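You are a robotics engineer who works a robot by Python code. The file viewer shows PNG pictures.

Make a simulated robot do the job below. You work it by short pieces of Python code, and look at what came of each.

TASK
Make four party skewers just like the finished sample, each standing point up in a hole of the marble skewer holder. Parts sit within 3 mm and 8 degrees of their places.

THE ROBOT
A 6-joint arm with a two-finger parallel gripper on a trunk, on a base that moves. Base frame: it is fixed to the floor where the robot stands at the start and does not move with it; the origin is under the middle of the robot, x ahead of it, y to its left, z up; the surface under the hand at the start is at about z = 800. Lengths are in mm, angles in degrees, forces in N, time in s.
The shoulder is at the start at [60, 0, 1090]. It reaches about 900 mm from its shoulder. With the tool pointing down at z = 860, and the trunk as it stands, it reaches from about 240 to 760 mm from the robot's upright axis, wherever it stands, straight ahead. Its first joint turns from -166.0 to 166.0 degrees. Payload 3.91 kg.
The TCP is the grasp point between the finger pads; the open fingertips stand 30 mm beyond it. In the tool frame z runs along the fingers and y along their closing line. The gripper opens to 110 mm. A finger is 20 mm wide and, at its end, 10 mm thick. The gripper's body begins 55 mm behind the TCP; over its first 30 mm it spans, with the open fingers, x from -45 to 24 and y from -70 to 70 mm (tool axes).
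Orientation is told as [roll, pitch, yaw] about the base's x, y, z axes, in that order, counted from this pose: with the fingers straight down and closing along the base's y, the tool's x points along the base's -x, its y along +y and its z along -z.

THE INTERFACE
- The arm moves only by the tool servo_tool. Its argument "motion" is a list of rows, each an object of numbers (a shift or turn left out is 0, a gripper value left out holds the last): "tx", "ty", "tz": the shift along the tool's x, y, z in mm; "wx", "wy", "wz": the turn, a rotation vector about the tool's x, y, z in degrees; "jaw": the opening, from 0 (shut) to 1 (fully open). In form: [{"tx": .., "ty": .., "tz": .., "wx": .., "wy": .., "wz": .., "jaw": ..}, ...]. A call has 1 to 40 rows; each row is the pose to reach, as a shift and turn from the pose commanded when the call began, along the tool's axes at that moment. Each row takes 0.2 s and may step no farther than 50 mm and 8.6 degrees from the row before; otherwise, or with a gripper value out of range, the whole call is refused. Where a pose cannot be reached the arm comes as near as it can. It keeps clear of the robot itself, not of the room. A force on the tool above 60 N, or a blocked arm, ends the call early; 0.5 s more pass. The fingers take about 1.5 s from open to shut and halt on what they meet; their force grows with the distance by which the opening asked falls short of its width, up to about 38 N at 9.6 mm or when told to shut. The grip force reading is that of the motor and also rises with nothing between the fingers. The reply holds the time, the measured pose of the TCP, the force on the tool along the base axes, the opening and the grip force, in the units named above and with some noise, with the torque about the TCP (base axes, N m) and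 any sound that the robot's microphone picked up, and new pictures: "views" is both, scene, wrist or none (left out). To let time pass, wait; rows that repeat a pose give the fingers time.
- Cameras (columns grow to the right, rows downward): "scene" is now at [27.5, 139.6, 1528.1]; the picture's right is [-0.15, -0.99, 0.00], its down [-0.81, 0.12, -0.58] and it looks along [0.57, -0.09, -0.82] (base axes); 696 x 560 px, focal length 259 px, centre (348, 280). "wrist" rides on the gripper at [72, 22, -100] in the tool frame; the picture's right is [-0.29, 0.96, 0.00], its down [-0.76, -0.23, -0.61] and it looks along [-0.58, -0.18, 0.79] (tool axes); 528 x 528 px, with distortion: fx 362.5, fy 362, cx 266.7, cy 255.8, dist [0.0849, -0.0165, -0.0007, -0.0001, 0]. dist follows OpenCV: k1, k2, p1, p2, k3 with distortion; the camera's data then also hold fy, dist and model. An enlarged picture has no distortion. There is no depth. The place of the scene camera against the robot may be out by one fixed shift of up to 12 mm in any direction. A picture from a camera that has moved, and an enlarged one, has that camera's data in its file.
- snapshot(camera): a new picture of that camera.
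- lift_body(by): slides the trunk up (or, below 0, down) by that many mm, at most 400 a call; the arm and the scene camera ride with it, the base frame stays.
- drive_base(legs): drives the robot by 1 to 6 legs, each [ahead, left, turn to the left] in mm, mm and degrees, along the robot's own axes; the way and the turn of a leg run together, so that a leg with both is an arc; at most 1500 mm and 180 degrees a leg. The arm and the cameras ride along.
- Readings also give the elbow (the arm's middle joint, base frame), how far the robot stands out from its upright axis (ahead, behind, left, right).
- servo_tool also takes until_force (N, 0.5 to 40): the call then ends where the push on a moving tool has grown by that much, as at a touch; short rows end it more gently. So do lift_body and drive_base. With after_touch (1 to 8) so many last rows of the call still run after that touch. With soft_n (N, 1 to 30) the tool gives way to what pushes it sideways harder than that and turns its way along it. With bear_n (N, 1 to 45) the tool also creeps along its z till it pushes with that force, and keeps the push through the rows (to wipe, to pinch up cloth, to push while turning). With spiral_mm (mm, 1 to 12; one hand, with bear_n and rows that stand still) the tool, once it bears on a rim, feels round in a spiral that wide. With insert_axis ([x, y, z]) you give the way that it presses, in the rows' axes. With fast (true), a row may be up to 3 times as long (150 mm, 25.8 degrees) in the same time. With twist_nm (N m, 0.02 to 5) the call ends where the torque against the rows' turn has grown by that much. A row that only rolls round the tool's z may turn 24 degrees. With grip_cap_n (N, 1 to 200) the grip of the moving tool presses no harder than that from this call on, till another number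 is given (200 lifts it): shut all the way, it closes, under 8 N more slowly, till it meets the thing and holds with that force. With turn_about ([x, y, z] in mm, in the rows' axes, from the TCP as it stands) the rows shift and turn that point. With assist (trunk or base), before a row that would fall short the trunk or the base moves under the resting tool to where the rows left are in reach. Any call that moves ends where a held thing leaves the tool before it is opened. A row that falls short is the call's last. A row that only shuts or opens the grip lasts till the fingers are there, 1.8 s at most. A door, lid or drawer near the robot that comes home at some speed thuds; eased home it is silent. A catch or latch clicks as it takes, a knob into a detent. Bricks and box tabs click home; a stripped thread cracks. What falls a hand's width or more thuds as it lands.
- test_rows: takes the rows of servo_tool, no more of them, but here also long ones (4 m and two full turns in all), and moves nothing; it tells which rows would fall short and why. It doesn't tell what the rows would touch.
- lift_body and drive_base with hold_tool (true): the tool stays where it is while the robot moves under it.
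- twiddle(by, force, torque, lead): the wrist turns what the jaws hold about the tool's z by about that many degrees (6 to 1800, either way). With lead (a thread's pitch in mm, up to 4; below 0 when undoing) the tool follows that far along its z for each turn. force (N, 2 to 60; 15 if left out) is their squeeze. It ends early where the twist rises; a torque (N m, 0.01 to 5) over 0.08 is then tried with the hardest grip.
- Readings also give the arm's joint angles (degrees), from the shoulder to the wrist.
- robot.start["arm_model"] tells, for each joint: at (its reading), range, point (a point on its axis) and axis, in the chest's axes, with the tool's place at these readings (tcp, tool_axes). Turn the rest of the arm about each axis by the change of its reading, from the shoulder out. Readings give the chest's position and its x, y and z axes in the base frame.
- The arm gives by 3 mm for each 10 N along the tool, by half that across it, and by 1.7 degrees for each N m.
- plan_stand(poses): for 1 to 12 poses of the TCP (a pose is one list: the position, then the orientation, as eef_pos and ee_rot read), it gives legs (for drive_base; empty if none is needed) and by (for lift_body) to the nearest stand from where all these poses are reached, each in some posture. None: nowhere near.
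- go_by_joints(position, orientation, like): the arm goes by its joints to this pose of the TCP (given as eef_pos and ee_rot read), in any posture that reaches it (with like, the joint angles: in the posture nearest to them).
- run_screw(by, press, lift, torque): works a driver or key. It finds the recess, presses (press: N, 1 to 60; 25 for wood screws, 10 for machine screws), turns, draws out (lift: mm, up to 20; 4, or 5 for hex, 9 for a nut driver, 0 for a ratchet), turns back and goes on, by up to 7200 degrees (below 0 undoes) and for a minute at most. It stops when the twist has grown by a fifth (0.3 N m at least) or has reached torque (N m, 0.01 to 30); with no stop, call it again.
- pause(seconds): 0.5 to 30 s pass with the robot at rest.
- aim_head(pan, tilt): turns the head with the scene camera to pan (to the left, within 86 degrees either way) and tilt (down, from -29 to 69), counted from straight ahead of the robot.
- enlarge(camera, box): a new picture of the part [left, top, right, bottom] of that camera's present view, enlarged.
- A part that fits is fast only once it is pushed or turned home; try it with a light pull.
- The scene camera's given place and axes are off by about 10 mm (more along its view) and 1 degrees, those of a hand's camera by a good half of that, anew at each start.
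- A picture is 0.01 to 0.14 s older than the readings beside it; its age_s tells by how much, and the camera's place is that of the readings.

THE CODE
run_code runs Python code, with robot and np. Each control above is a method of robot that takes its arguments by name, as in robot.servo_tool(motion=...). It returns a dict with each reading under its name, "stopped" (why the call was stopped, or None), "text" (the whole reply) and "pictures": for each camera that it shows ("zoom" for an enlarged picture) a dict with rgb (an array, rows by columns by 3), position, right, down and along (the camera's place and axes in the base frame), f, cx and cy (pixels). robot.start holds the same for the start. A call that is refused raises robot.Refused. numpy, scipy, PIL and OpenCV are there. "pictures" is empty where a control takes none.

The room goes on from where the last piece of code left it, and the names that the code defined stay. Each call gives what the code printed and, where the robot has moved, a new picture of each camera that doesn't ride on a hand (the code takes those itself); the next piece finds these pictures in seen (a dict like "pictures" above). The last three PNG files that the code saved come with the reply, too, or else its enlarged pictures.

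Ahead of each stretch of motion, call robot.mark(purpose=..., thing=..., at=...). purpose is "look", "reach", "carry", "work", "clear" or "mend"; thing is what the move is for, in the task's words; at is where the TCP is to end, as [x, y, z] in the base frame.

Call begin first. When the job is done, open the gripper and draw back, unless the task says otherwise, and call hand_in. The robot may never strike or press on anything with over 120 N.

Request:
begin()

```text
The code runs in /workdir/runs/start0.
time_s: 0.0
eef_pos: [368.2, -267.5, 1147.8]
ee_rot: [0.0, 0.1, 0.0]
ft_force: [-0.5, 0.1, 0.0]
ft_torque: [0.02, 0.0, 0.02]
gripper_width: 110.0
grip_force: 0.1
joint angles: [40.9, 17.7, 0.0, 83.1, 0.0, 79.2, -40.9]
elbow: [119.7, -51.7, 1444.3]
trunk travel left (down, up): [-530.0, 60.0]
robot x, y, heading: [2.6, 0.8, 0.1]
stands out: [422.0, 296.0, 296.0, 336.0]
chest position: [0.9, 1.1, 1089.1]
chest axes: [[1.0, 0.0, -0.0003], [0.0, 1.0, 0.0001], [0.0003, -0.0001, 1.0]]
head pan, tilt: [-8.5, 54.8]
at 0 s; pictures: scene
```

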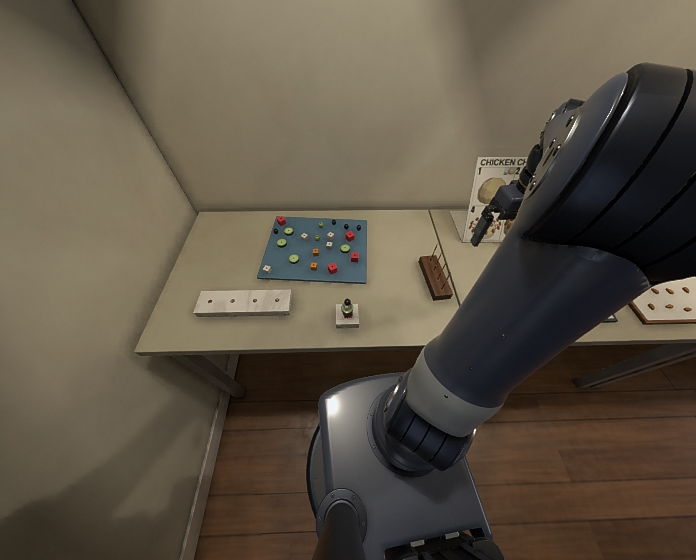

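```python
from PIL import Image
import json
print(robot.start.keys())
print(robot.start['arm_model'])
p=robot.start['pictures']['scene']
print({k:v for k,v in p.items() if k!='rgb'})
def sv(r,name,key='zoom'):
    Image.fromarray(r['pictures'][key]['rgb']).save(name)
z1=robot.enlarge(camera='scene',box=[250,200,380,300]); sv(z1,'z1.png')
z2=robot.enlarge(camera='scene',box=[315,280,380,340]); sv(z2,'z2.png')
z3=robot.enlarge(camera='scene',box=[395,225,485,315]); sv(z3,'z3.png')
print(z1['text']); print({k:v for k,v in z1['pictures']['zoom'].items() if k!='rgb'})
```

```text
dict_keys(['stopped', 'text', 'time_s', 'eef_pos', 'ee_rot', 'ft_force', 'ft_torque', 'gripper_width', 'grip_force', 'joint angles', 'elbow', 'trunk travel left (down, up)', 'robot x, y, heading', 'stands out', 'chest position', 'chest axes', 'head pan, tilt', 'pictures', 'arm_model'])
{'at': [40.93, 17.71, 0.0, 83.12, 0.0, 79.16, -40.93], 'range': [[-164.0, 164.0], [-84.0, 118.0], [0.0, 0.0], [2.0, 152.0], [-164.0, 164.0], [-115.0, 115.0], [-172.0, 172.0]], 'point': [[59.7, 0.1, -165.4], [59.7, 0.1, 0.2], [84.7, -21.7, 104.2], [121.6, -53.7, 356.1], [197.1, -119.2, 306.4], [366.7, -266.3, 263.5], [366.7, -266.3, 193.5]], 'axis': [[0.0003, -0.0001, -1.0], [0.6552, 0.7555, 0.0002], [0.0, 0.0, 0.0], [0.6552, 0.7555, 0.0002], [0.742, -0.6435, -0.1877], [0.6552, 0.7555, 0.0001], [0.0003, -0.0002, -1.0]], 'slides': [False, False, False, False, False, False, False], 'tcp': [366.8, -266.3, 58.5], 'tool_axes': [[-1.0, 0.0, -0.0003], [0.0, 1.0, -0.0002], [0.0003, -0.0002, -1.0]]}
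{'position': array([  27.5,  139.6, 1528.1]), 'right': array([-0.1485, -0.9889,  0.    ]), 'down': array([-0.8082,  0.1214, -0.5763]), 'along': array([ 0.5699, -0.0856, -0.8172]), 'f': 258.8, 'cx': 348.0, 'cy': 280.0, 'age_s': 0.105}
5.35 times; it has an f, cx and cy of its own
{'position': array([  27.5,  139.6, 1528.1]), 'right': array([-0.1485, -0.9889,  0.    ]), 'down': array([-0.8082,  0.1214, -0.5763]), 'along': array([ 0.5699, -0.0856, -0.8172]), 'f': 1385.4, 'cx': 524.7, 'cy': 440.6, 'age_s': 0.105}
at 0 s; pictures: z1.png, z2.png, z3.png
```

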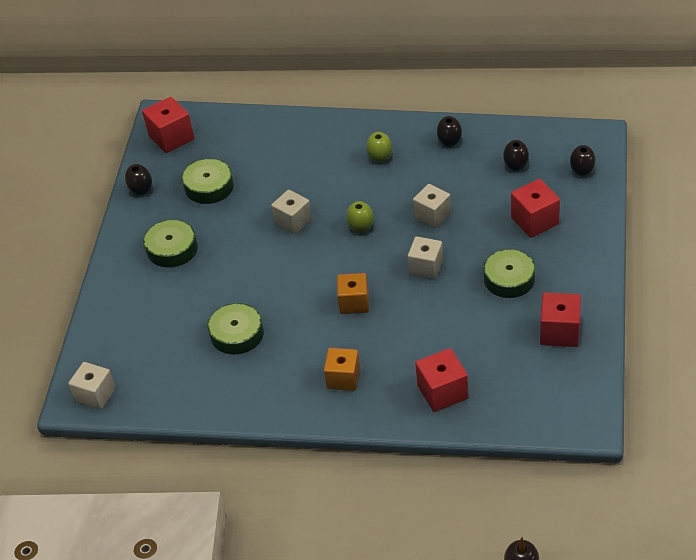

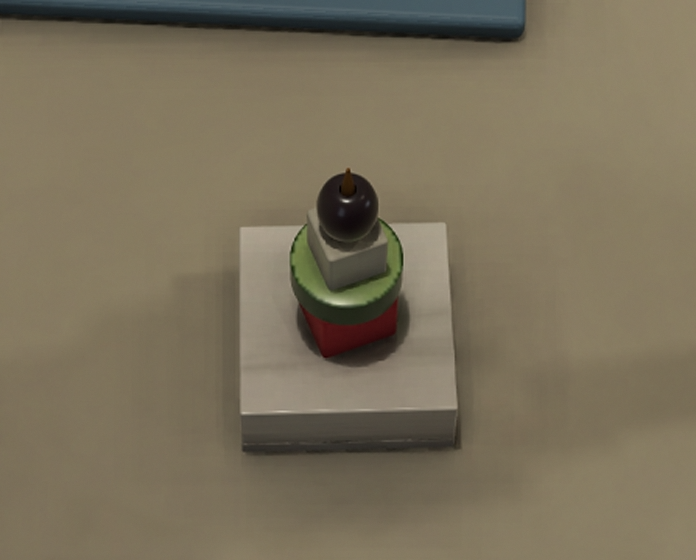

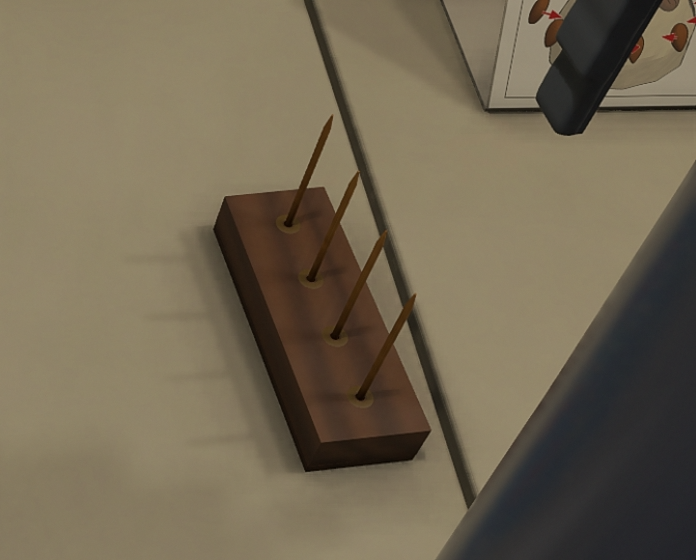

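```python
z4=robot.enlarge(camera='scene',box=[185,260,301,353]); sv(z4,'z4.png')
z5=robot.enlarge(camera='scene',box=[430,130,696,344]); sv(z5,'z5.png')
w0=robot.snapshot(camera='wrist'); sv(w0,'w0.png','wrist')
print(w0['text']); print({k:v for k,v in w0['pictures']['wrist'].items() if k!='rgb'})
```

```text
taken
{'position': array([ 296.7, -244. , 1247. ]), 'right': array([2.890e-01, 9.574e-01, 1.000e-04]), 'down': array([ 0.7613, -0.2299,  0.6063]), 'along': array([ 0.5804, -0.1751, -0.7952]), 'f': 362.5, 'cx': 266.7, 'cy': 255.8, 'fy': 362.0, 'dist': array([ 0.0849, -0.0165, -0.0007, -0.0001,  0.    ]), 'model': 'radial', 'age_s': 0.098}
at 0 s; pictures: z4.png, z5.png, w0.png
```

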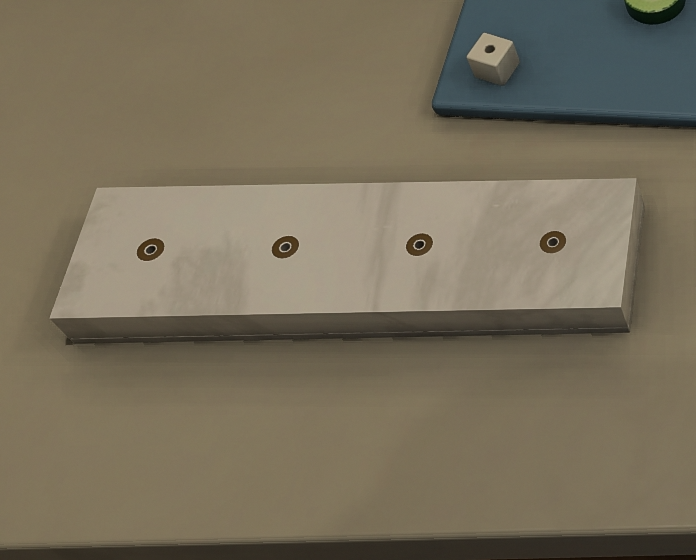

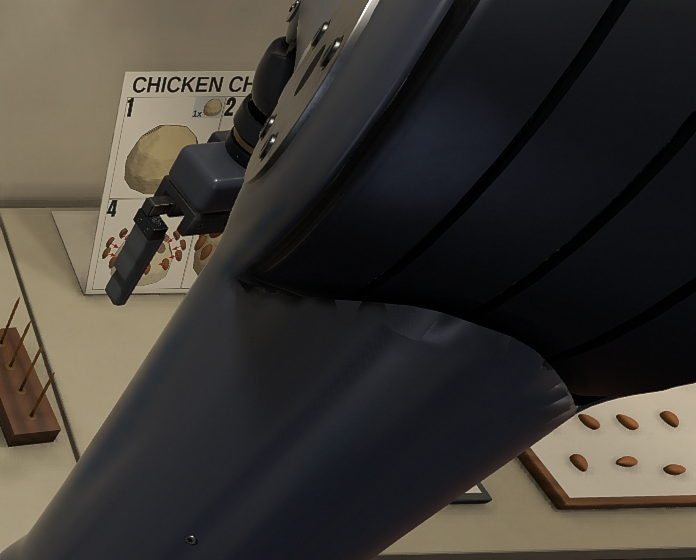

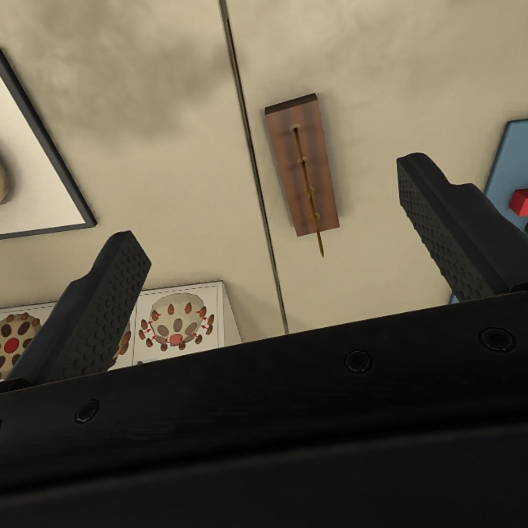

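```python
import cv2
from scipy.spatial.transform import Rotation as Rot
def ray(p,u,v):
    if 'dist' in p and p.get('dist') is not None and np.any(np.array(p['dist'])!=0):
        K=np.array([[p['f'],0,p['cx']],[0,p.get('fy',p['f']),p['cy']],[0,0,1]])
        x,y=cv2.undistortPoints(np.array([[[u,v]]],float),K,np.array(p['dist'],float))[0,0]
    else:
        x=(u-p['cx'])/p['f']; y=(v-p['cy'])/p.get('fy',p['f'])
    d=x*np.array(p['right'])+y*np.array(p['down'])+np.array(p['along'])
    return np.array(p['position'],float), d/np.linalg.norm(d)
def onz(p,u,v,z):
    o,d=ray(p,u,v); return o+d*(z-o[2])/d[2]
np.set_printoptions(precision=1,suppress=True,linewidth=160)
P1=z1['pictures']['zoom'];P2=z2['pictures']['zoom'];P3=z3['pictures']['zoom'];P4=z4['pictures']['zoom']
print('holder')
for uv in [(150,249),(285,247),(419,244),(553,242),(97,188),(636,179),(621,308),(51,318)]: print(onz(P4,*uv,822))
print('holder bottom',onz(P4,629,329,800),onz(P4,66,343,800))
print('rack')
for uv in [(289,223),(311,278),(336,337),(362,398),(225,197),(324,187),(431,431),(320,443)]: print(onz(P3,*uv,828))
print('rack bottom',onz(P3,305,471,800),onz(P3,413,460,800))
print('sample')
for uv in [(240,227),(445,223),(457,408),(241,411)]: print(onz(P2,*uv,822))
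print(onz(P2,242,448,800),onz(P2,455,446,800))
food={'R':[(165,112),(537,193),(561,307),(441,368)],'C':[(207,175),(169,238),(234,323),(509,267)],'W':[(290,202),(431,196),(425,248),(89,376)],'K':[(136,169),(450,121),(517,144),(584,150)],'G':[(378,137),(358,206)],'O':[(352,284),(341,360)]}
for k,v in food.items():
    print(k,[onz(P1,*uv,828) for uv in v])
print('board',[onz(P1,*uv,810) for uv in [(141,100),(627,121),(623,455),(38,428)]])
za=robot.enlarge(camera='wrist',box=[235,85,375,275]); sv(za,'za.png')
print({k:v for k,v in za['pictures']['zoom'].items() if k!='rgb'})
zb=robot.enlarge(camera='scene',box=[325,290,370,332]); sv(zb,'zb.png'); print(zb['text'])
```

```text
holder
[503.1 508.5 822. ]
[493.8 438.4 822. ]
[485.2 368.8 822. ]
[476.  298.9 822. ]
[546.8 542.7 822. ]
[509.4 254.7 822. ]
[431.  264.2 822. ]
[468.5 552.2 822. ]
holder bottom [430.5 264.1 800. ] [465.8 554.5 800. ]
rack
[ 553.9 -230.9  828. ]
[ 514.7 -230.   828. ]
[ 474.7 -229.8  828. ]
[ 435.4 -229.7  828. ]
[ 577.7 -201.3  828. ]
[ 576.5 -259.4  828. ]
[ 410.9 -257.4  828. ]
[ 412.4 -198.7  828. ]
rack bottom [ 412.4 -198.6  800. ] [ 410.4 -257.1  800. ]
sample
[433.4 116.9 822. ]
[424.7  48.6 822. ]
[357.1  56.4 822. ]
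[366.4 124.8 822. ]
[363.8 125.6 800. ] [354.1  56.8 800. ]
R [array([850.7, 286.1, 828. ]), array([726.4,  25.8, 828. ]), array([619.4,  26.3, 828. ]), array([580.1, 110.9, 828. ])]
C [array([779.3, 256.4, 828. ]), array([721.2, 283.4, 828. ]), array([637.7, 241.3, 828. ]), array([659.8,  55.4, 828. ])]
W [array([743.5, 199.1, 828. ]), array([734.6, 100.3, 828. ]), array([685.7, 109.9, 828. ]), array([607.1, 334.3, 828. ])]
K [array([793. , 306.7, 828. ]), array([809.6,  77.9, 828. ]), array([778. ,  32.5, 828. ]), array([764.6, -14.6, 828. ])]
G [array([800.4, 132. , 828. ]), array([732.5, 152.1, 828. ])]
O [array([660.3, 161.9, 828. ]), array([596.2, 174. , 828. ])]
board [array([888.3, 308. , 810. ]), array([809.8, -56.3, 810. ]), array([508.1,   4.8, 810. ]), array([584.2, 370.2, 810. ])]
{'position': array([ 296.7, -244. , 1247. ]), 'right': array([0.3, 1. , 0. ]), 'down': array([ 0.8, -0.2,  0.6]), 'along': array([ 0.6, -0.2, -0.8]), 'f': 1023.3, 'cx': 156.9, 'cy': 473.7, 'age_s': 0.098}
13.33 times; it has an f, cx and cy of its own
at 0 s; pictures: za.png, zb.png
```

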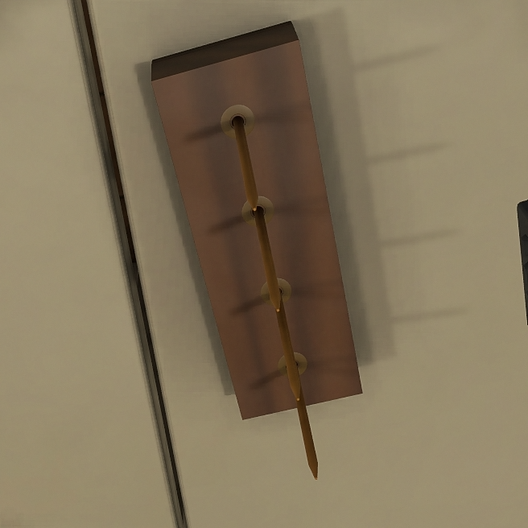

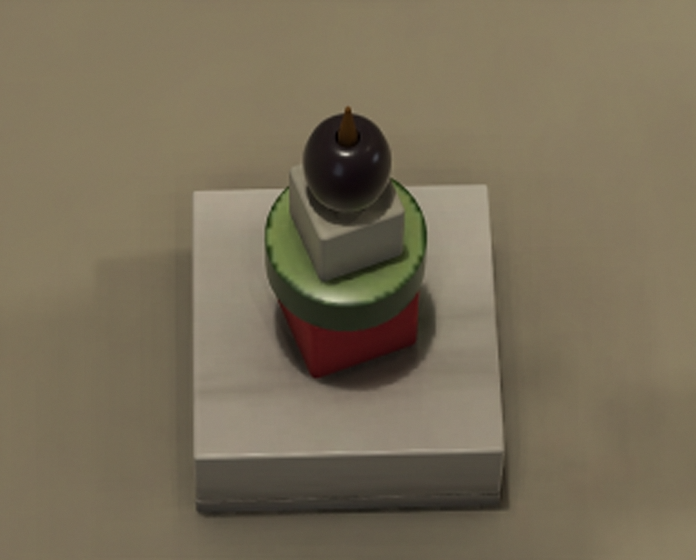

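```python
S0=robot.start['pictures']['scene']
print('table edge',onz(S0,135,352,800),onz(S0,420,345,800),onz(S0,198,211,800),onz(S0,430,209,800))
print('leg foot',onz(S0,240,397,0),onz(S0,245,390,0), 'wall foot',onz(S0,228,400,0),onz(S0,196,558,0))
for z in (800,880,920): print('platform',z,[onz(S0,*uv,z) for uv in [(320,400),(345,382),(380,374),(410,372),(320,500),(490,530)]])
for z in (200,300,400): print('base',z,[onz(S0,*uv,z) for uv in [(319,425),(310,450),(307,480),(315,515)]])
zc=robot.enlarge(camera='scene',box=[130,320,430,560]); sv(zc,'zc.png')
poses=[[851,286,835,0,0,0],[793,307,835,0,0,0],[810,78,835,0,0,0],[765,-15,835,0,0,0],[554,-231,880,0,0,0],[503,508,850,0,0,0],[476,299,950,0,0,0]]
print(robot.plan_stand(poses=poses))
```

```text
table edge [375.5 707.2 800. ] [ 273.9 -110.4  800. ] [983.7 639.1 800. ] [ 850.  -337.9  800. ]
leg foot [405.4 681.2   0. ] [438.2 656.9   0. ] wall foot [399.5 744.4   0. ] [-197.   805.2    0. ]
platform 800 [array([169.3, 191.8, 800. ]), array([204. , 121.3, 800. ]), array([210.5,  23.4, 800. ]), array([203.5, -59.4, 800. ]), array([-28.8, 209. , 800. ]), array([-127.4, -131.2,  800. ])]
platform 880 [array([153.7, 186. , 880. ]), array([184.6, 123.3, 880. ]), array([190.4,  36.2, 880. ]), array([184.1, -37.5, 880. ]), array([-22.6, 201.4, 880. ]), array([-110.4, -101.4,  880. ])]
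platform 920 [array([145.9, 183.2, 920. ]), array([174.9, 124.3, 920. ]), array([180.3,  42.6, 920. ]), array([174.5, -26.6, 920. ]), array([-19.5, 197.6, 920. ]), array([-101.9,  -86.5,  920. ])]
base 200 [array([183.3, 248.2, 200. ]), array([ 95. , 294.4, 200. ]), array([ -5.3, 313. , 200. ]), array([-116.2,  288.9,  200. ])]
base 300 [array([171.5, 240. , 300. ]), array([ 90. , 282.7, 300. ]), array([ -2.8, 300. , 300. ]), array([-105.4,  277.7,  300. ])]
base 400 [array([159.8, 231.8, 400. ]), array([ 84.9, 271.1, 400. ]), array([ -0.3, 286.9, 400. ]), array([-94.6, 266.4, 400. ])]
{'stopped': None, 'text': 'legs: [[300.0, 150.0, 0.0]]\nby: -200.0', 'legs': [[300.0, 150.0, 0.0]], 'by': -200.0, 'pictures': {}}
at 0 s; pictures: scene, zc.png
```

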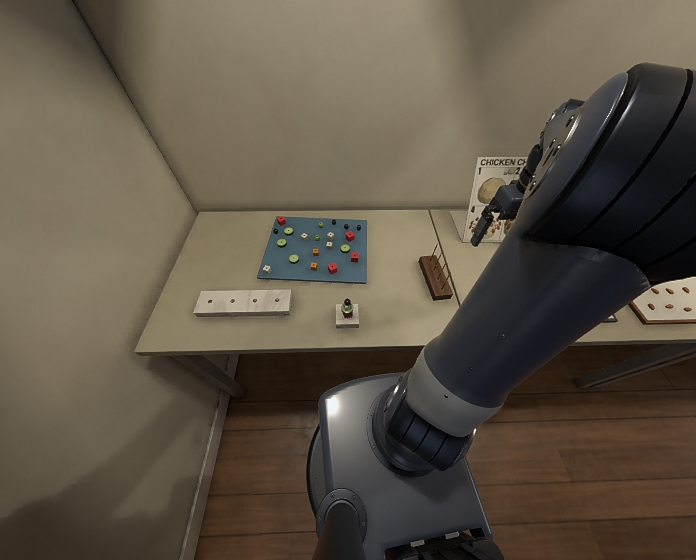

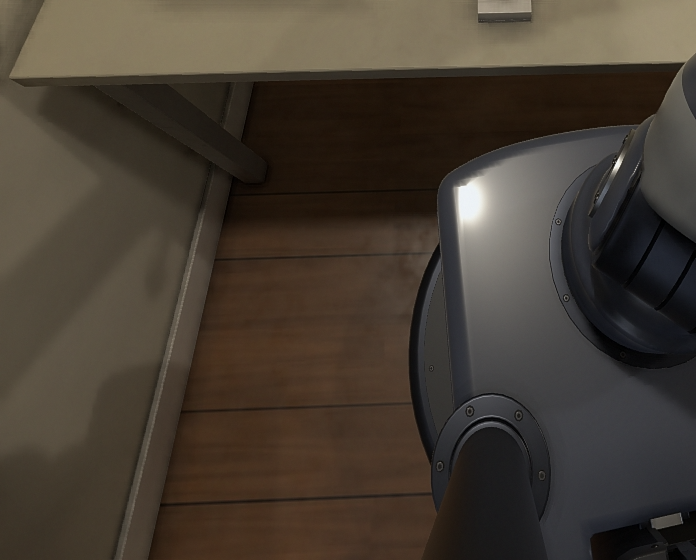

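```python
np.set_printoptions(precision=4,suppress=True,linewidth=160)
for i in range(4):
    s=robot.snapshot(camera='wrist'); p=s['pictures']['wrist']
    print(list(s.keys()),p['position'],p['right'],p['down'],p['along'])
import os,inspect
print([m for m in dir(robot) if not m.startswith('_')])
zs=robot.enlarge(camera='scene',box=[500,130,616,223]); sv(zs,'zs.png')
zf=robot.enlarge(camera='wrist',box=[380,140,528,288]); sv(zf,'zf.png')
zg=robot.enlarge(camera='wrist',box=[20,220,180,380]); sv(zg,'zg.png')
```

```text
['stopped', 'text', 'taken', 'pictures'] [ 296.7 -244.  1247. ] [0.289  0.9574 0.0001] [ 0.7613 -0.2299  0.6063] [ 0.5804 -0.1751 -0.7952]
['stopped', 'text', 'taken', 'pictures'] [ 296.7 -244.  1247. ] [0.289  0.9574 0.0001] [ 0.7613 -0.2299  0.6063] [ 0.5804 -0.1751 -0.7952]
['stopped', 'text', 'taken', 'pictures'] [ 296.7 -244.  1247. ] [0.289  0.9574 0.0001] [ 0.7613 -0.2299  0.6063] [ 0.5804 -0.1751 -0.7952]
['stopped', 'text', 'taken', 'pictures'] [ 296.7 -244.  1247. ] [0.289  0.9574 0.0001] [ 0.7613 -0.2299  0.6063] [ 0.5804 -0.1751 -0.7952]
['Refused', 'start']
at 0 s; pictures: zs.png, zf.png, zg.png
```

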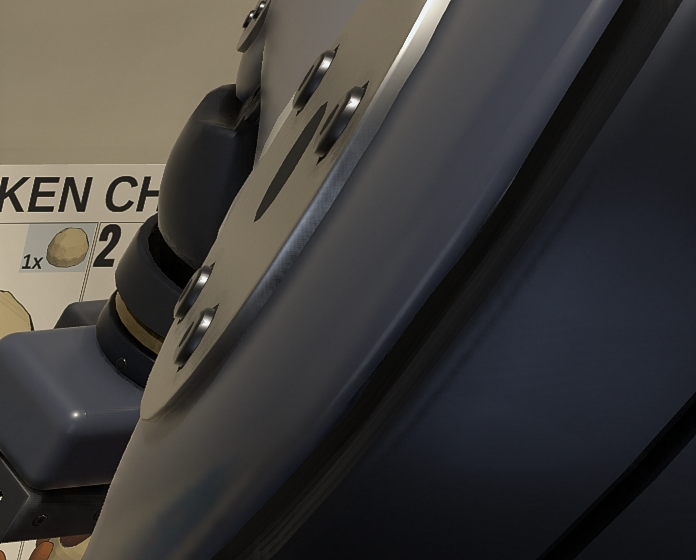

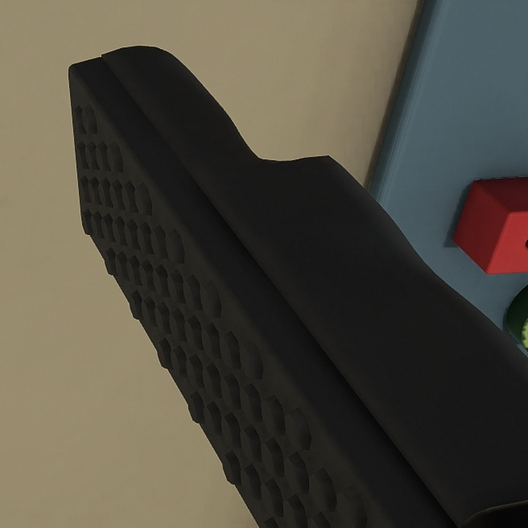

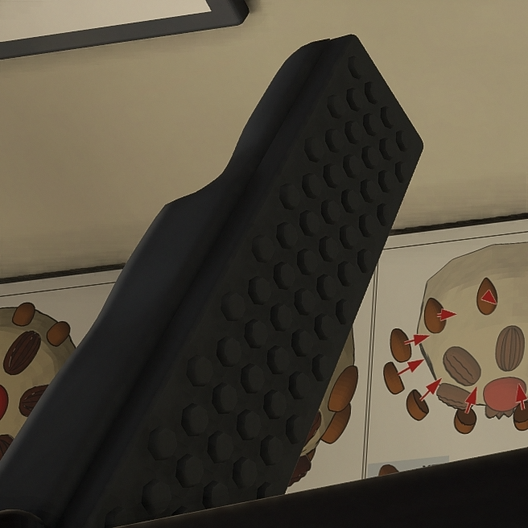

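```python
LOG=[]
def rd(r):
    return {k:r[k] for k in r if k not in('pictures','text')}
W0=w0['pictures']['wrist']; ZA=za['pictures']['zoom']; ZF=zf['pictures']['zoom']; ZG=zg['pictures']['zoom']
robot.mark(purpose='reach',thing='skewer',at=[443,-66,1148])
r=robot.drive_base(legs=[[75,200,0]])
print(r['text']); LOG.append(rd(r))
w1=robot.snapshot(camera='wrist'); sv(w1,'w1.png','wrist'); W1=w1['pictures']['wrist']
print({k:v for k,v in W1.items() if k!='rgb'})
S1=r['pictures']['scene']; print({k:v for k,v in S1.items() if k!='rgb'})
```

```text
time_s: 1.7
eef_pos: [441.9, -69.2, 1147.9]
ee_rot: [0.0, 0.1, 0.0]
ft_force: [-0.8, 0.8, -0.3]
ft_torque: [0.02, 0.02, -0.03]
gripper_width: 110.0
grip_force: 0.1
joint angles: [40.9, 17.8, 0.0, 83.1, 0.0, 79.2, -40.9]
elbow: [198.0, 146.1, 1446.8]
trunk travel left (down, up): [-530.0, 60.0]
robot x, y, heading: [72.6, 195.7, 0.0]
stands out: [422.0, 296.0, 296.0, 337.0]
chest position: [74.8, 197.5, 1090.4]
chest axes: [[1.0, -0.0001, -0.0001], [0.0001, 1.0, 0.0007], [0.0001, -0.0007, 1.0]]
head pan, tilt: [-8.5, 54.8]
{'position': array([ 370.2,  -47.5, 1246.1]), 'right': array([ 0.2916,  0.9565, -0.0004]), 'down': array([ 0.7606, -0.2317,  0.6065]), 'along': array([ 0.58  , -0.1772, -0.7951]), 'f': 362.5, 'cx': 266.7, 'cy': 255.8, 'fy': 362.0, 'dist': array([ 0.0849, -0.0165, -0.0007, -0.0001,  0.    ]), 'model': 'radial', 'age_s': 0.093}
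{'position': array([ 101.7,  336.7, 1528.2]), 'right': array([-0.1487, -0.9889, -0.0006]), 'down': array([-0.808 ,  0.1219, -0.5764]), 'along': array([ 0.5701, -0.0852, -0.8171]), 'f': 258.8, 'cx': 348.0, 'cy': 280.0, 'age_s': 0.1}
at 2 s; pictures: scene, w1.png
```

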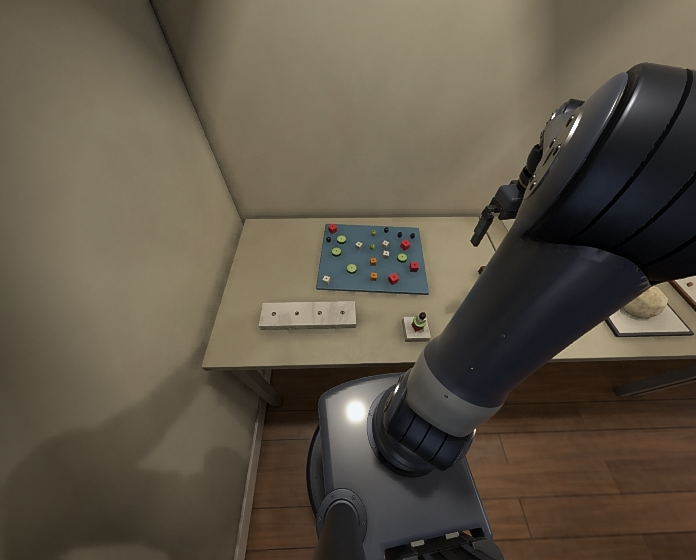

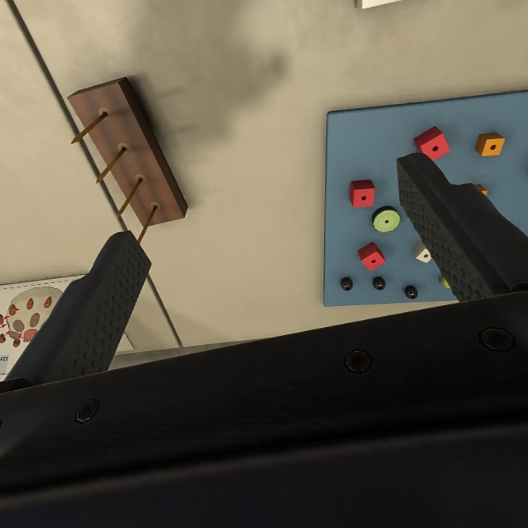

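```python
def enl(cam,box,name=None):
    z=robot.enlarge(camera=cam,box=[int(b) for b in box]); 
    if name: sv(z,name)
    return z['pictures']['zoom']
Q2=enl('scene',[385,295,450,347],'q2.png')
Q4=enl('scene',[250,270,366,363],'q4.png')
ZB=enl('wrist',[50,70,230,250],'zb.png')
Q1=enl('scene',[310,210,436,311])
print({k:v for k,v in ZB.items() if k!='rgb'})
```

```text
{'position': array([ 370.2,  -47.5, 1246.1]), 'right': array([ 0.2916,  0.9565, -0.0004]), 'down': array([ 0.7606, -0.2317,  0.6065]), 'along': array([ 0.58  , -0.1772, -0.7951]), 'f': 1084.6, 'cx': 633.2, 'cy': 544.6, 'age_s': 0.093}
at 2 s; pictures: q2.png, q4.png, zb.png
```

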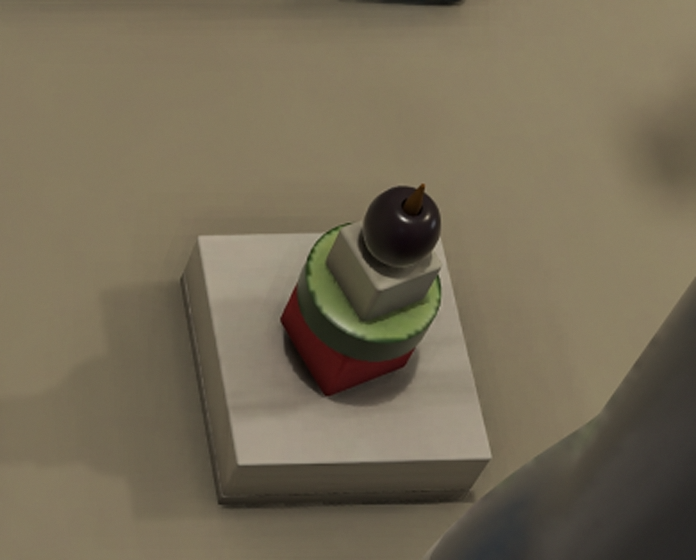

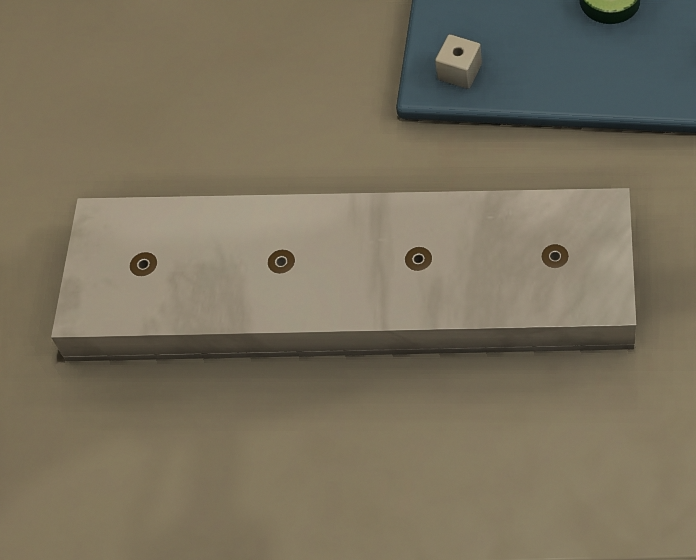

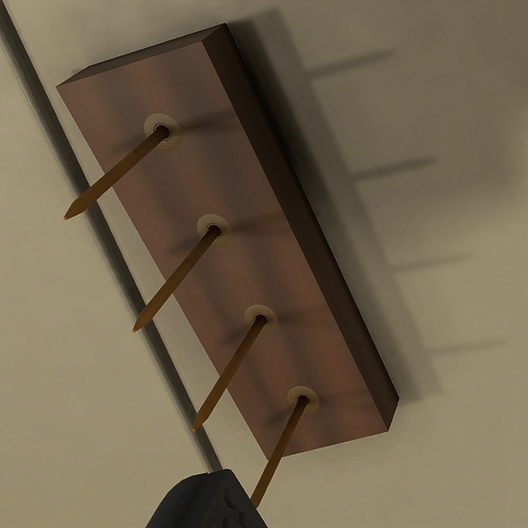

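```python
np.set_printoptions(precision=2,suppress=True,linewidth=160)
def tri(rays):
    A=np.zeros((3,3));b=np.zeros(3)
    for o,d in rays:
        M=np.eye(3)-np.outer(d,d);A+=M;b+=M@o
    X=np.linalg.solve(A,b)
    return X,[round(float(np.linalg.norm(np.cross(X-o,d))),2) for o,d in rays]
print('rack holes (wrist)')
for a,b in [((237.5,121),(161.5,131.5)),((257.5,210),(213,231)),((276,292),(260,318.5)),((293,363),(303,399.5))]: print(tri([ray(ZA,*a),ray(ZB,*b)]))
print('tips')
for a,b in [((254.5,210),(65,219)),((278,311),(134,332)),((298,399),(194,431))]: print(tri([ray(ZA,*a),ray(ZB,*b)]))
print('rack corners')
for a,b in [((152,81),(56,87)),((299,41),(202,41)),((362,393),(388,431)),((293,21),(226,23))]: print(tri([ray(ZA,*a),ray(ZB,*b)]))
print('holder (scene)')
for a,b in [((150,249),(143,264)),((285,247),(281,261.5)),((419,244),(418,258.5)),((553,242),(555,256)),((97,188),(78,199)),((636,179),(629,188)),((621,308),(636,325)),((51,318),(52,338)),((629,332),(634,349))]: print(tri([ray(P4,*a),ray(Q4,*b)]))
print('sample')
ZS=zb['pictures']['zoom']
for n,a,b in [('tip',(348,106),(422,184)),('olive hole',(347,137),(413,206)),('c1',(193,190),(199,236)),('c3',(503,451),(490,457)),('c4',(196,457),(238,464)),('red b front',(317,377),(330,395)),('red b right',(417,345),(407,365)),('w top front',(325,240),(377,291)),('w top right',(402,215),(440,268)),('w top back',(290,168),(341,229)),('w bot front',(323,278),(365,321)),('w bot right',(404,253),(426,299))]:
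    print(n,tri([ray(ZS,*a),ray(Q2,*b)]))
print('scene skewer base/tip', tri([ray(P3,362,398),ray(ZB,161.5,131.5)]))
```

```text
rack holes (wrist)
(array([ 437.09, -252.2 ,  830.98]), [0.79, 0.79])
(array([ 476.38, -253.3 ,  831.35]), [0.57, 0.57])
(array([ 515.76, -254.13,  831.68]), [1.14, 1.14])
(array([ 555.15, -254.88,  831.33]), [0.55, 0.55])
tips
(array([ 437.81, -252.13,  918.59]), [0.99, 0.99])
(array([ 477.4 , -252.99,  918.74]), [0.93, 0.93])
(array([ 516.77, -254.06,  918.61]), [0.72, 0.72])
rack corners
(array([ 412.12, -280.75,  830.39]), [0.87, 0.87])
(array([ 414.05, -221.81,  830.12]), [1.06, 1.06])
(array([ 581.23, -226.52,  830.81]), [0.84, 0.84])
(array([ 413.7 , -221.19,  802.82]), [0.83, 0.83])
holder (scene)
(array([498.23, 504.4 , 829.81]), [0.32, 0.32])
(array([490.22, 435.81, 828.07]), [0.35, 0.35])
(array([482.37, 367.17, 826.84]), [0.25, 0.25])
(array([474.27, 298.17, 825.19]), [0.29, 0.29])
(array([541.45, 538.26, 829.82]), [0.35, 0.35])
(array([508.62, 254.3 , 823.99]), [0.5, 0.5])
(array([430.69, 263.73, 823.69]), [0.56, 0.56])
(array([464.26, 548.01, 829.11]), [0.21, 0.21])
(array([429.61, 264.27, 798.87]), [0.27, 0.27])
sample
tip (array([397.36,  85.45, 911.58]), [0.06, 0.06])
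olive hole (array([396.09,  85.82, 901.72]), [0.34, 0.34])
c1 (array([433.25, 117.  , 822.94]), [0.12, 0.12])
c3 (array([358.48,  56.13, 819.25]), [0.36, 0.36])
c4 (array([366.15, 124.61, 821.17]), [0.18, 0.18])
red b front (array([380.53,  95.14, 823.89]), [0.3, 0.3])
red b right (array([386.16,  71.25, 822.52]), [0.61, 0.61])
w top front (array([386.37,  92.15, 875.62]), [0.02, 0.02])
w top right (array([389.04,  74.95, 877.8 ]), [0.27, 0.27])
w top back (array([403.29,  97.32, 879.08]), [0.13, 0.13])
w bot front (array([384.26,  93.  , 862.56]), [0.03, 0.03])
w bot right (array([388.84,  74.39, 860.52]), [0.03, 0.03])
scene skewer base/tip (array([ 436.74, -241.06,  828.96]), [10.57, 10.57])
at 2 s; pictures: none, as the robot has not moved
```

```python
from scipy.optimize import least_squares
R0=np.diag([-1.,1,-1])
def Rrpy(r,p,y): return Rot.from_euler('xyz',[r,p,y],degrees=True).as_matrix()@R0
def rpy(R): return Rot.from_matrix(R@R0.T).as_euler('xyz',degrees=True)
def camR(p):
    M=np.column_stack([p['right'],p['down'],p['along']]); u,s,vt=np.linalg.svd(M); return u@vt
for Wp,rr in((W0,robot.start),(W1,r)):
    Rt=Rrpy(*rr['ee_rot']); print(np.round(Rt.T@camR(Wp),4).T.tolist(), Rt.T@(Wp['position']-np.array(rr['eef_pos'])))
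Rm0=Rot.from_matrix([Rrpy(0,.05,0).T@camR(W0),Rrpy(0,.05,0).T@camR(W1)]).mean().as_matrix(); tm0=np.array([72.,22,-100])
def nrm(p,u,v):
    if p.get('dist') is not None and np.any(np.array(p['dist'])!=0):
        K=np.array([[p['f'],0,p['cx']],[0,p.get('fy',p['f']),p['cy']],[0,0,1]])
        return cv2.undistortPoints(np.array([[[u,v]]],float),K,np.array(p['dist'],float))[0,0]
    return np.array([(u-p['cx'])/p['f'],(v-p['cy'])/p.get('fy',p['f'])])
for p,uv,y in((ZF,(69,67),55),(ZF,(82,234),55),(ZG,(357,34),-55),(ZG,(424,148),-55)):
    d=Rm0@np.append(nrm(p,*uv),1); print(tm0+d*(y-tm0[1])/d[1], tm0+d*(30-tm0[2])/d[2])
def gam(p,name,g=0.45):
    Image.fromarray((255*(p['rgb']/255.)**g).astype(np.uint8)).resize((1056,1056),Image.BICUBIC).save(name)
F1=enl('wrist',[385,145,473,233]); gam(F1,'f1.png')
F2=enl('wrist',[75,222,163,310]); gam(F2,'f2.png')
print({k:v for k,v in F1.items() if k in('f','cx','cy','fy')},{k:v for k,v in F2.items() if k in('f','cx','cy','fy')})
```

```text
[[-0.289, 0.9573, -0.0006], [-0.7602, -0.2299, -0.6076], [-0.5818, -0.1751, 0.7942]] [ 71.67  23.5  -99.08]
[[-0.2917, 0.9565, -0.0001], [-0.7595, -0.2317, -0.6078], [-0.5814, -0.1772, 0.7941]] [ 71.87  21.7  -98.07]
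[ 0.21 55.   41.91] [ 6.23 52.23 30.  ]
[-23.17  55.    43.26] [-14.36  51.95  30.  ]
[  9.04 -55.    25.44] [  6.75 -57.8   30.  ]
[ -9.06 -55.    24.44] [-12.68 -58.44  30.  ]
{'f': 2200.3, 'cx': -700.3, 'cy': 662.5} {'f': 2190.2, 'cx': 1141.6, 'cy': 202.5}
at 2 s; pictures: f1.png, f2.png
```

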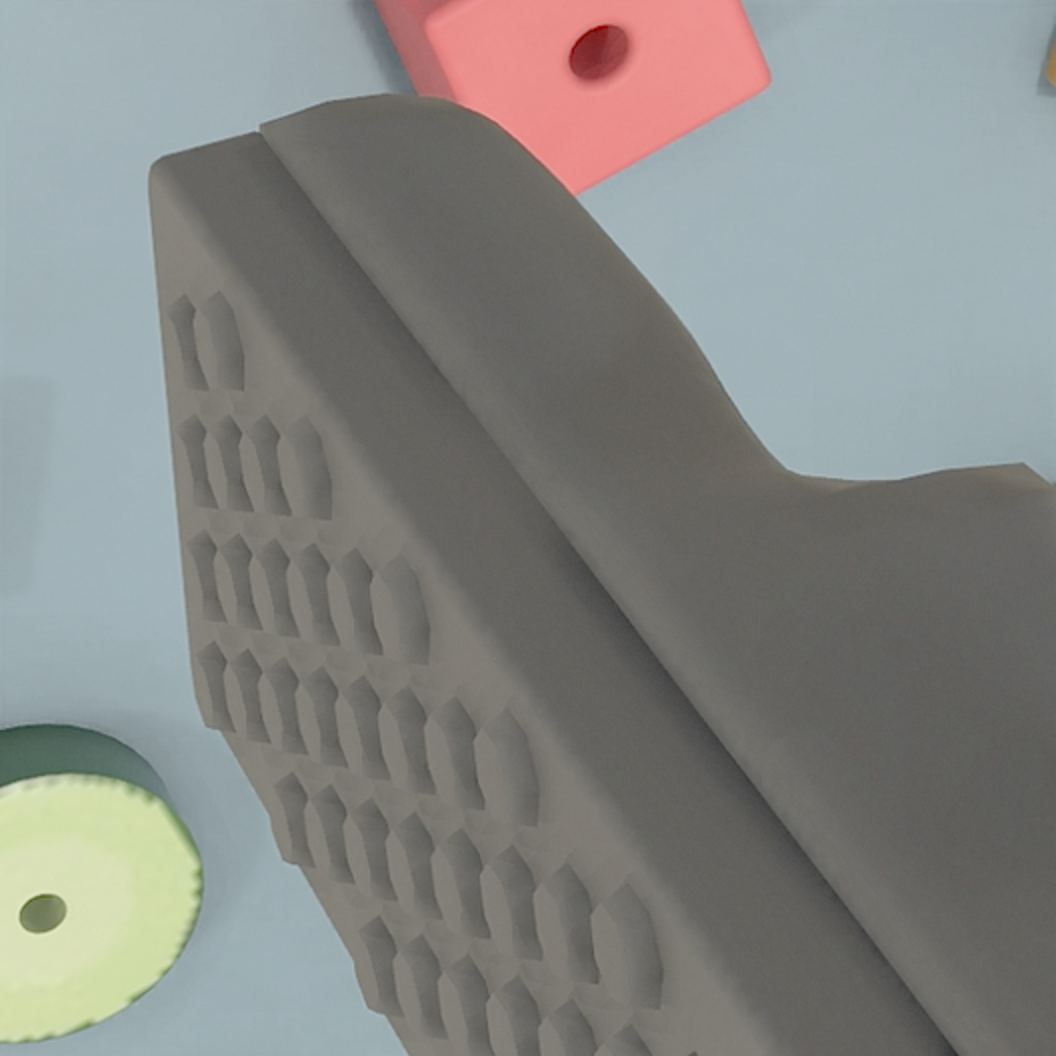

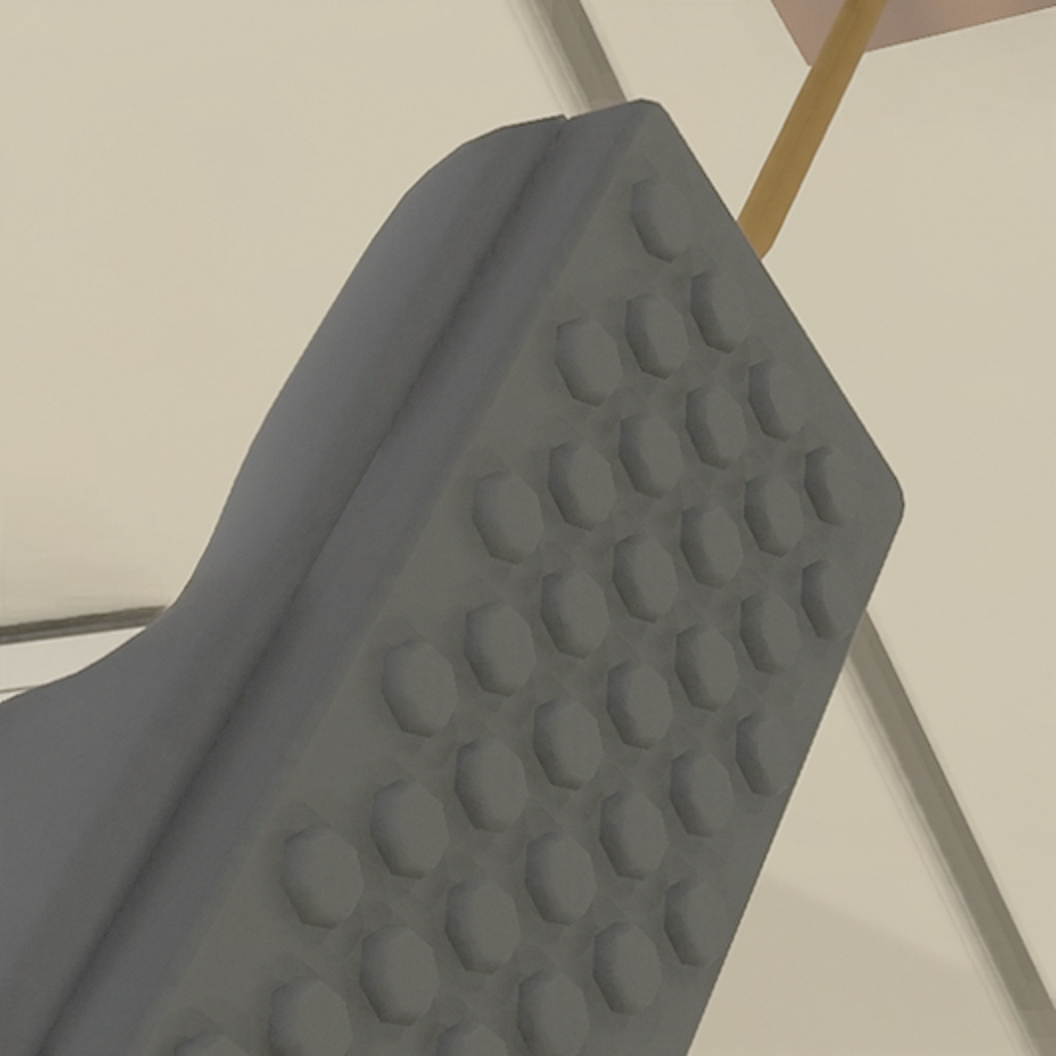

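```python
from scipy.spatial.transform import Slerp
CMD={'p':np.array([442.,-69.2,1147.5]),'R':Rrpy(0,0,0)}
MOUNT={'R':Rm0.copy(),'t':np.array([75.5,25.,-100.])}
def path_rows(wps,vmax=46.,acc=16.,rad=40.,wmax=8.0):
    """wps: list of dict(p, R=None, v=None, rad=None); rounded polyline, timed with an acceleration limit"""
    P=[CMD['p']]+[np.array(w['p'],float) for w in wps]
    Rs=[CMD['R']]
    for w in wps: Rs.append(w['R'] if w.get('R') is not None else Rs[-1])
    V=[w.get('v',vmax) for w in wps]
    L=[max(np.linalg.norm(P[i+1]-P[i]),1e-3) for i in range(len(wps))]
    cum=np.concatenate([[0],np.cumsum(L)])
    s=np.linspace(0,cum[-1],max(int(cum[-1]*4),50))
    X=np.column_stack([np.interp(s,cum,[q[k] for q in P]) for k in range(3)])
    for i in range(1,len(P)-1):
        rr=wps[i-1].get('rad',rad)
        a=min(rr,L[i-1]*(0.5 if i>1 else 0.95)); b=min(rr,L[i]*(0.5 if i<len(P)-2 else 0.95))
        if rr<=0: continue
        A=P[i]-(P[i]-P[i-1])/L[i-1]*a; B=P[i]+(P[i+1]-P[i])/L[i]*b
        m=(s>cum[i]-a)&(s<cum[i]+b); t=((s[m]-cum[i]+a)/(a+b))[:,None]
        X[m]=(1-t)**2*A+2*t*(1-t)*P[i]+t**2*B
    sl=Slerp(cum,Rot.from_matrix(Rs)); RR=sl(np.clip(s,0,cum[-1]))
    ds=np.maximum(np.linalg.norm(np.diff(X,axis=0),axis=1),1e-6); dw=np.degrees((RR[:-1].inv()*RR[1:]).magnitude())
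    seg=np.clip(np.searchsorted(cum,s[1:],side='left')-1,0,len(V)-1)
    v=np.minimum(np.array(V,float)[seg],wmax*ds/np.maximum(dw,1e-9))
    v[0]=min(v[0],np.sqrt(acc*ds[0])); v[-1]=min(v[-1],np.sqrt(acc*ds[-1]))
    for i in range(1,len(v)): v[i]=min(v[i],np.sqrt(v[i-1]**2+2*acc*ds[i]))
    for i in range(len(v)-2,-1,-1): v[i]=min(v[i],np.sqrt(v[i+1]**2+2*acc*ds[i]))
    T=np.concatenate([[0],np.cumsum(ds/v)]); n=max(int(np.ceil(T[-1]-0.05)),1)
    si=np.interp(np.arange(1,n+1)*T[-1]/n,T,s); si[-1]=cum[-1]
    out=[]
    for q in si:
        p=np.array([np.interp(q,s,X[:,k]) for k in range(3)]); out.append((p,sl([min(q,cum[-1])]).as_matrix()[0]))
    return out
def torows(poses):
    rows=[]
    for p,R in poses:
        t=CMD['R'].T@(p-CMD['p']); w=np.degrees(Rot.from_matrix(CMD['R'].T@R).as_rotvec())
        rows.append(dict(tx=float(t[0]),ty=float(t[1]),tz=float(t[2]),wx=float(w[0]),wy=float(w[1]),wz=float(w[2])))
    return rows
LAST={}
def run(poses,jaws=None,show=True,**kw):
    rows=torows(poses)
    for i,j in (jaws or {}).items(): rows[i]['jaw']=float(j)/110.
    r=robot.servo_tool(motion=rows,**kw)
    CMD['p']=poses[-1][0].copy(); CMD['R']=poses[-1][1].copy()
    d=rd(r); d['cmd_p']=CMD['p'].copy(); d['cmd_R']=CMD['R'].copy(); LOG.append(d); LAST['r']=r
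    if show:
        print('t',r['time_s'],'rows',len(rows),'stopped',r['stopped'],'| pos',r['eef_pos'],'d',np.array(r['eef_pos'])-CMD['p'],'rot',r['ee_rot'],'F',r['ft_force'],'T',r['ft_torque'],'w',r['gripper_width'],'g',r['grip_force'],'chest z',r['chest position'][2])
        ex=[l for l in r['text'].split('\n') if l.split(':')[0] not in ('time_s','eef_pos','ee_rot','ft_force','ft_torque','gripper_width','grip_force','joint angles','elbow','trunk travel left (down, up)','robot x, y, heading','stands out','chest position','chest axes','head pan, tilt')]
        if ex: print('   ',ex)
    return r
def test(poses):
    return robot.test_rows(motion=torows(poses))['text']
YAW=13.
RS=Rrpy(0,0,YAW)
ps=path_rows([dict(p=[434,-249,1050],R=RS,rad=60),dict(p=[434,-249,980])])
print(len(ps),test(ps))
robot.mark(purpose='reach',thing='skewer',at=[434,-249,899])
r=run(ps,{0:26})
w2=robot.snapshot(camera='wrist'); sv(w2,'w2.png','wrist'); W2=w2['pictures']['wrist']; print(W2['position'],r['joint angles'])
```

```text
9 every row is in reach
t 4.6 rows 9 stopped None | pos [434.4, -248.7, 980.4] d [0.4 0.3 0.4] rot [0.1, 0.2, 13.0] F [-1.0, -0.7, 0.3] T [0.03, 0.01, -0.01] w 25.5 g 0.0 chest z 1090.4
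    ["joints allow a turn about the tool's z of: [240.0, -100.0]"]
[ 359.3 -244.2 1080.7] [56.2, 47.4, 0.0, 68.2, -0.1, 64.5, -69.1]
at 5 s; pictures: scene, w2.png
```

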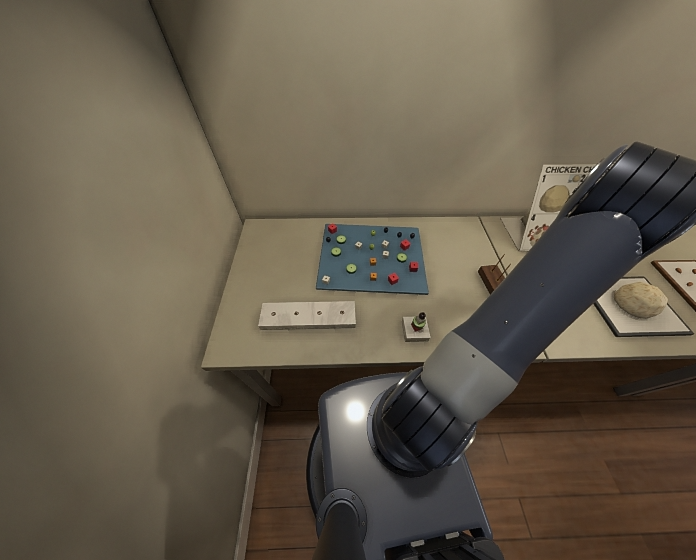

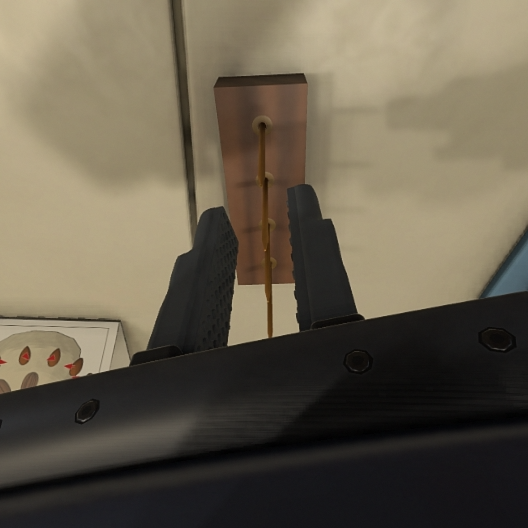

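```python
def big(p,name,g=0.6,k=2):
    im=Image.fromarray((255*(p['rgb']/255.)**g).astype(np.uint8)); im.resize((im.width*k,im.height*k),Image.BICUBIC).save(name)
A1=enl('wrist',[205,65,325,185]); big(A1,'a1.png')
A2=enl('wrist',[200,170,320,290]); big(A2,'a2.png',0.5)
print([{k:v for k,v in a.items() if k in('f','cx','cy','fy')} for a in (A1,A2)])
```

```text
[{'f': 1604.2, 'cx': 271.4, 'cy': 833.3}, {'f': 1598.7, 'cx': 293.2, 'cy': 376.8}]
at 5 s; pictures: a1.png, a2.png
```

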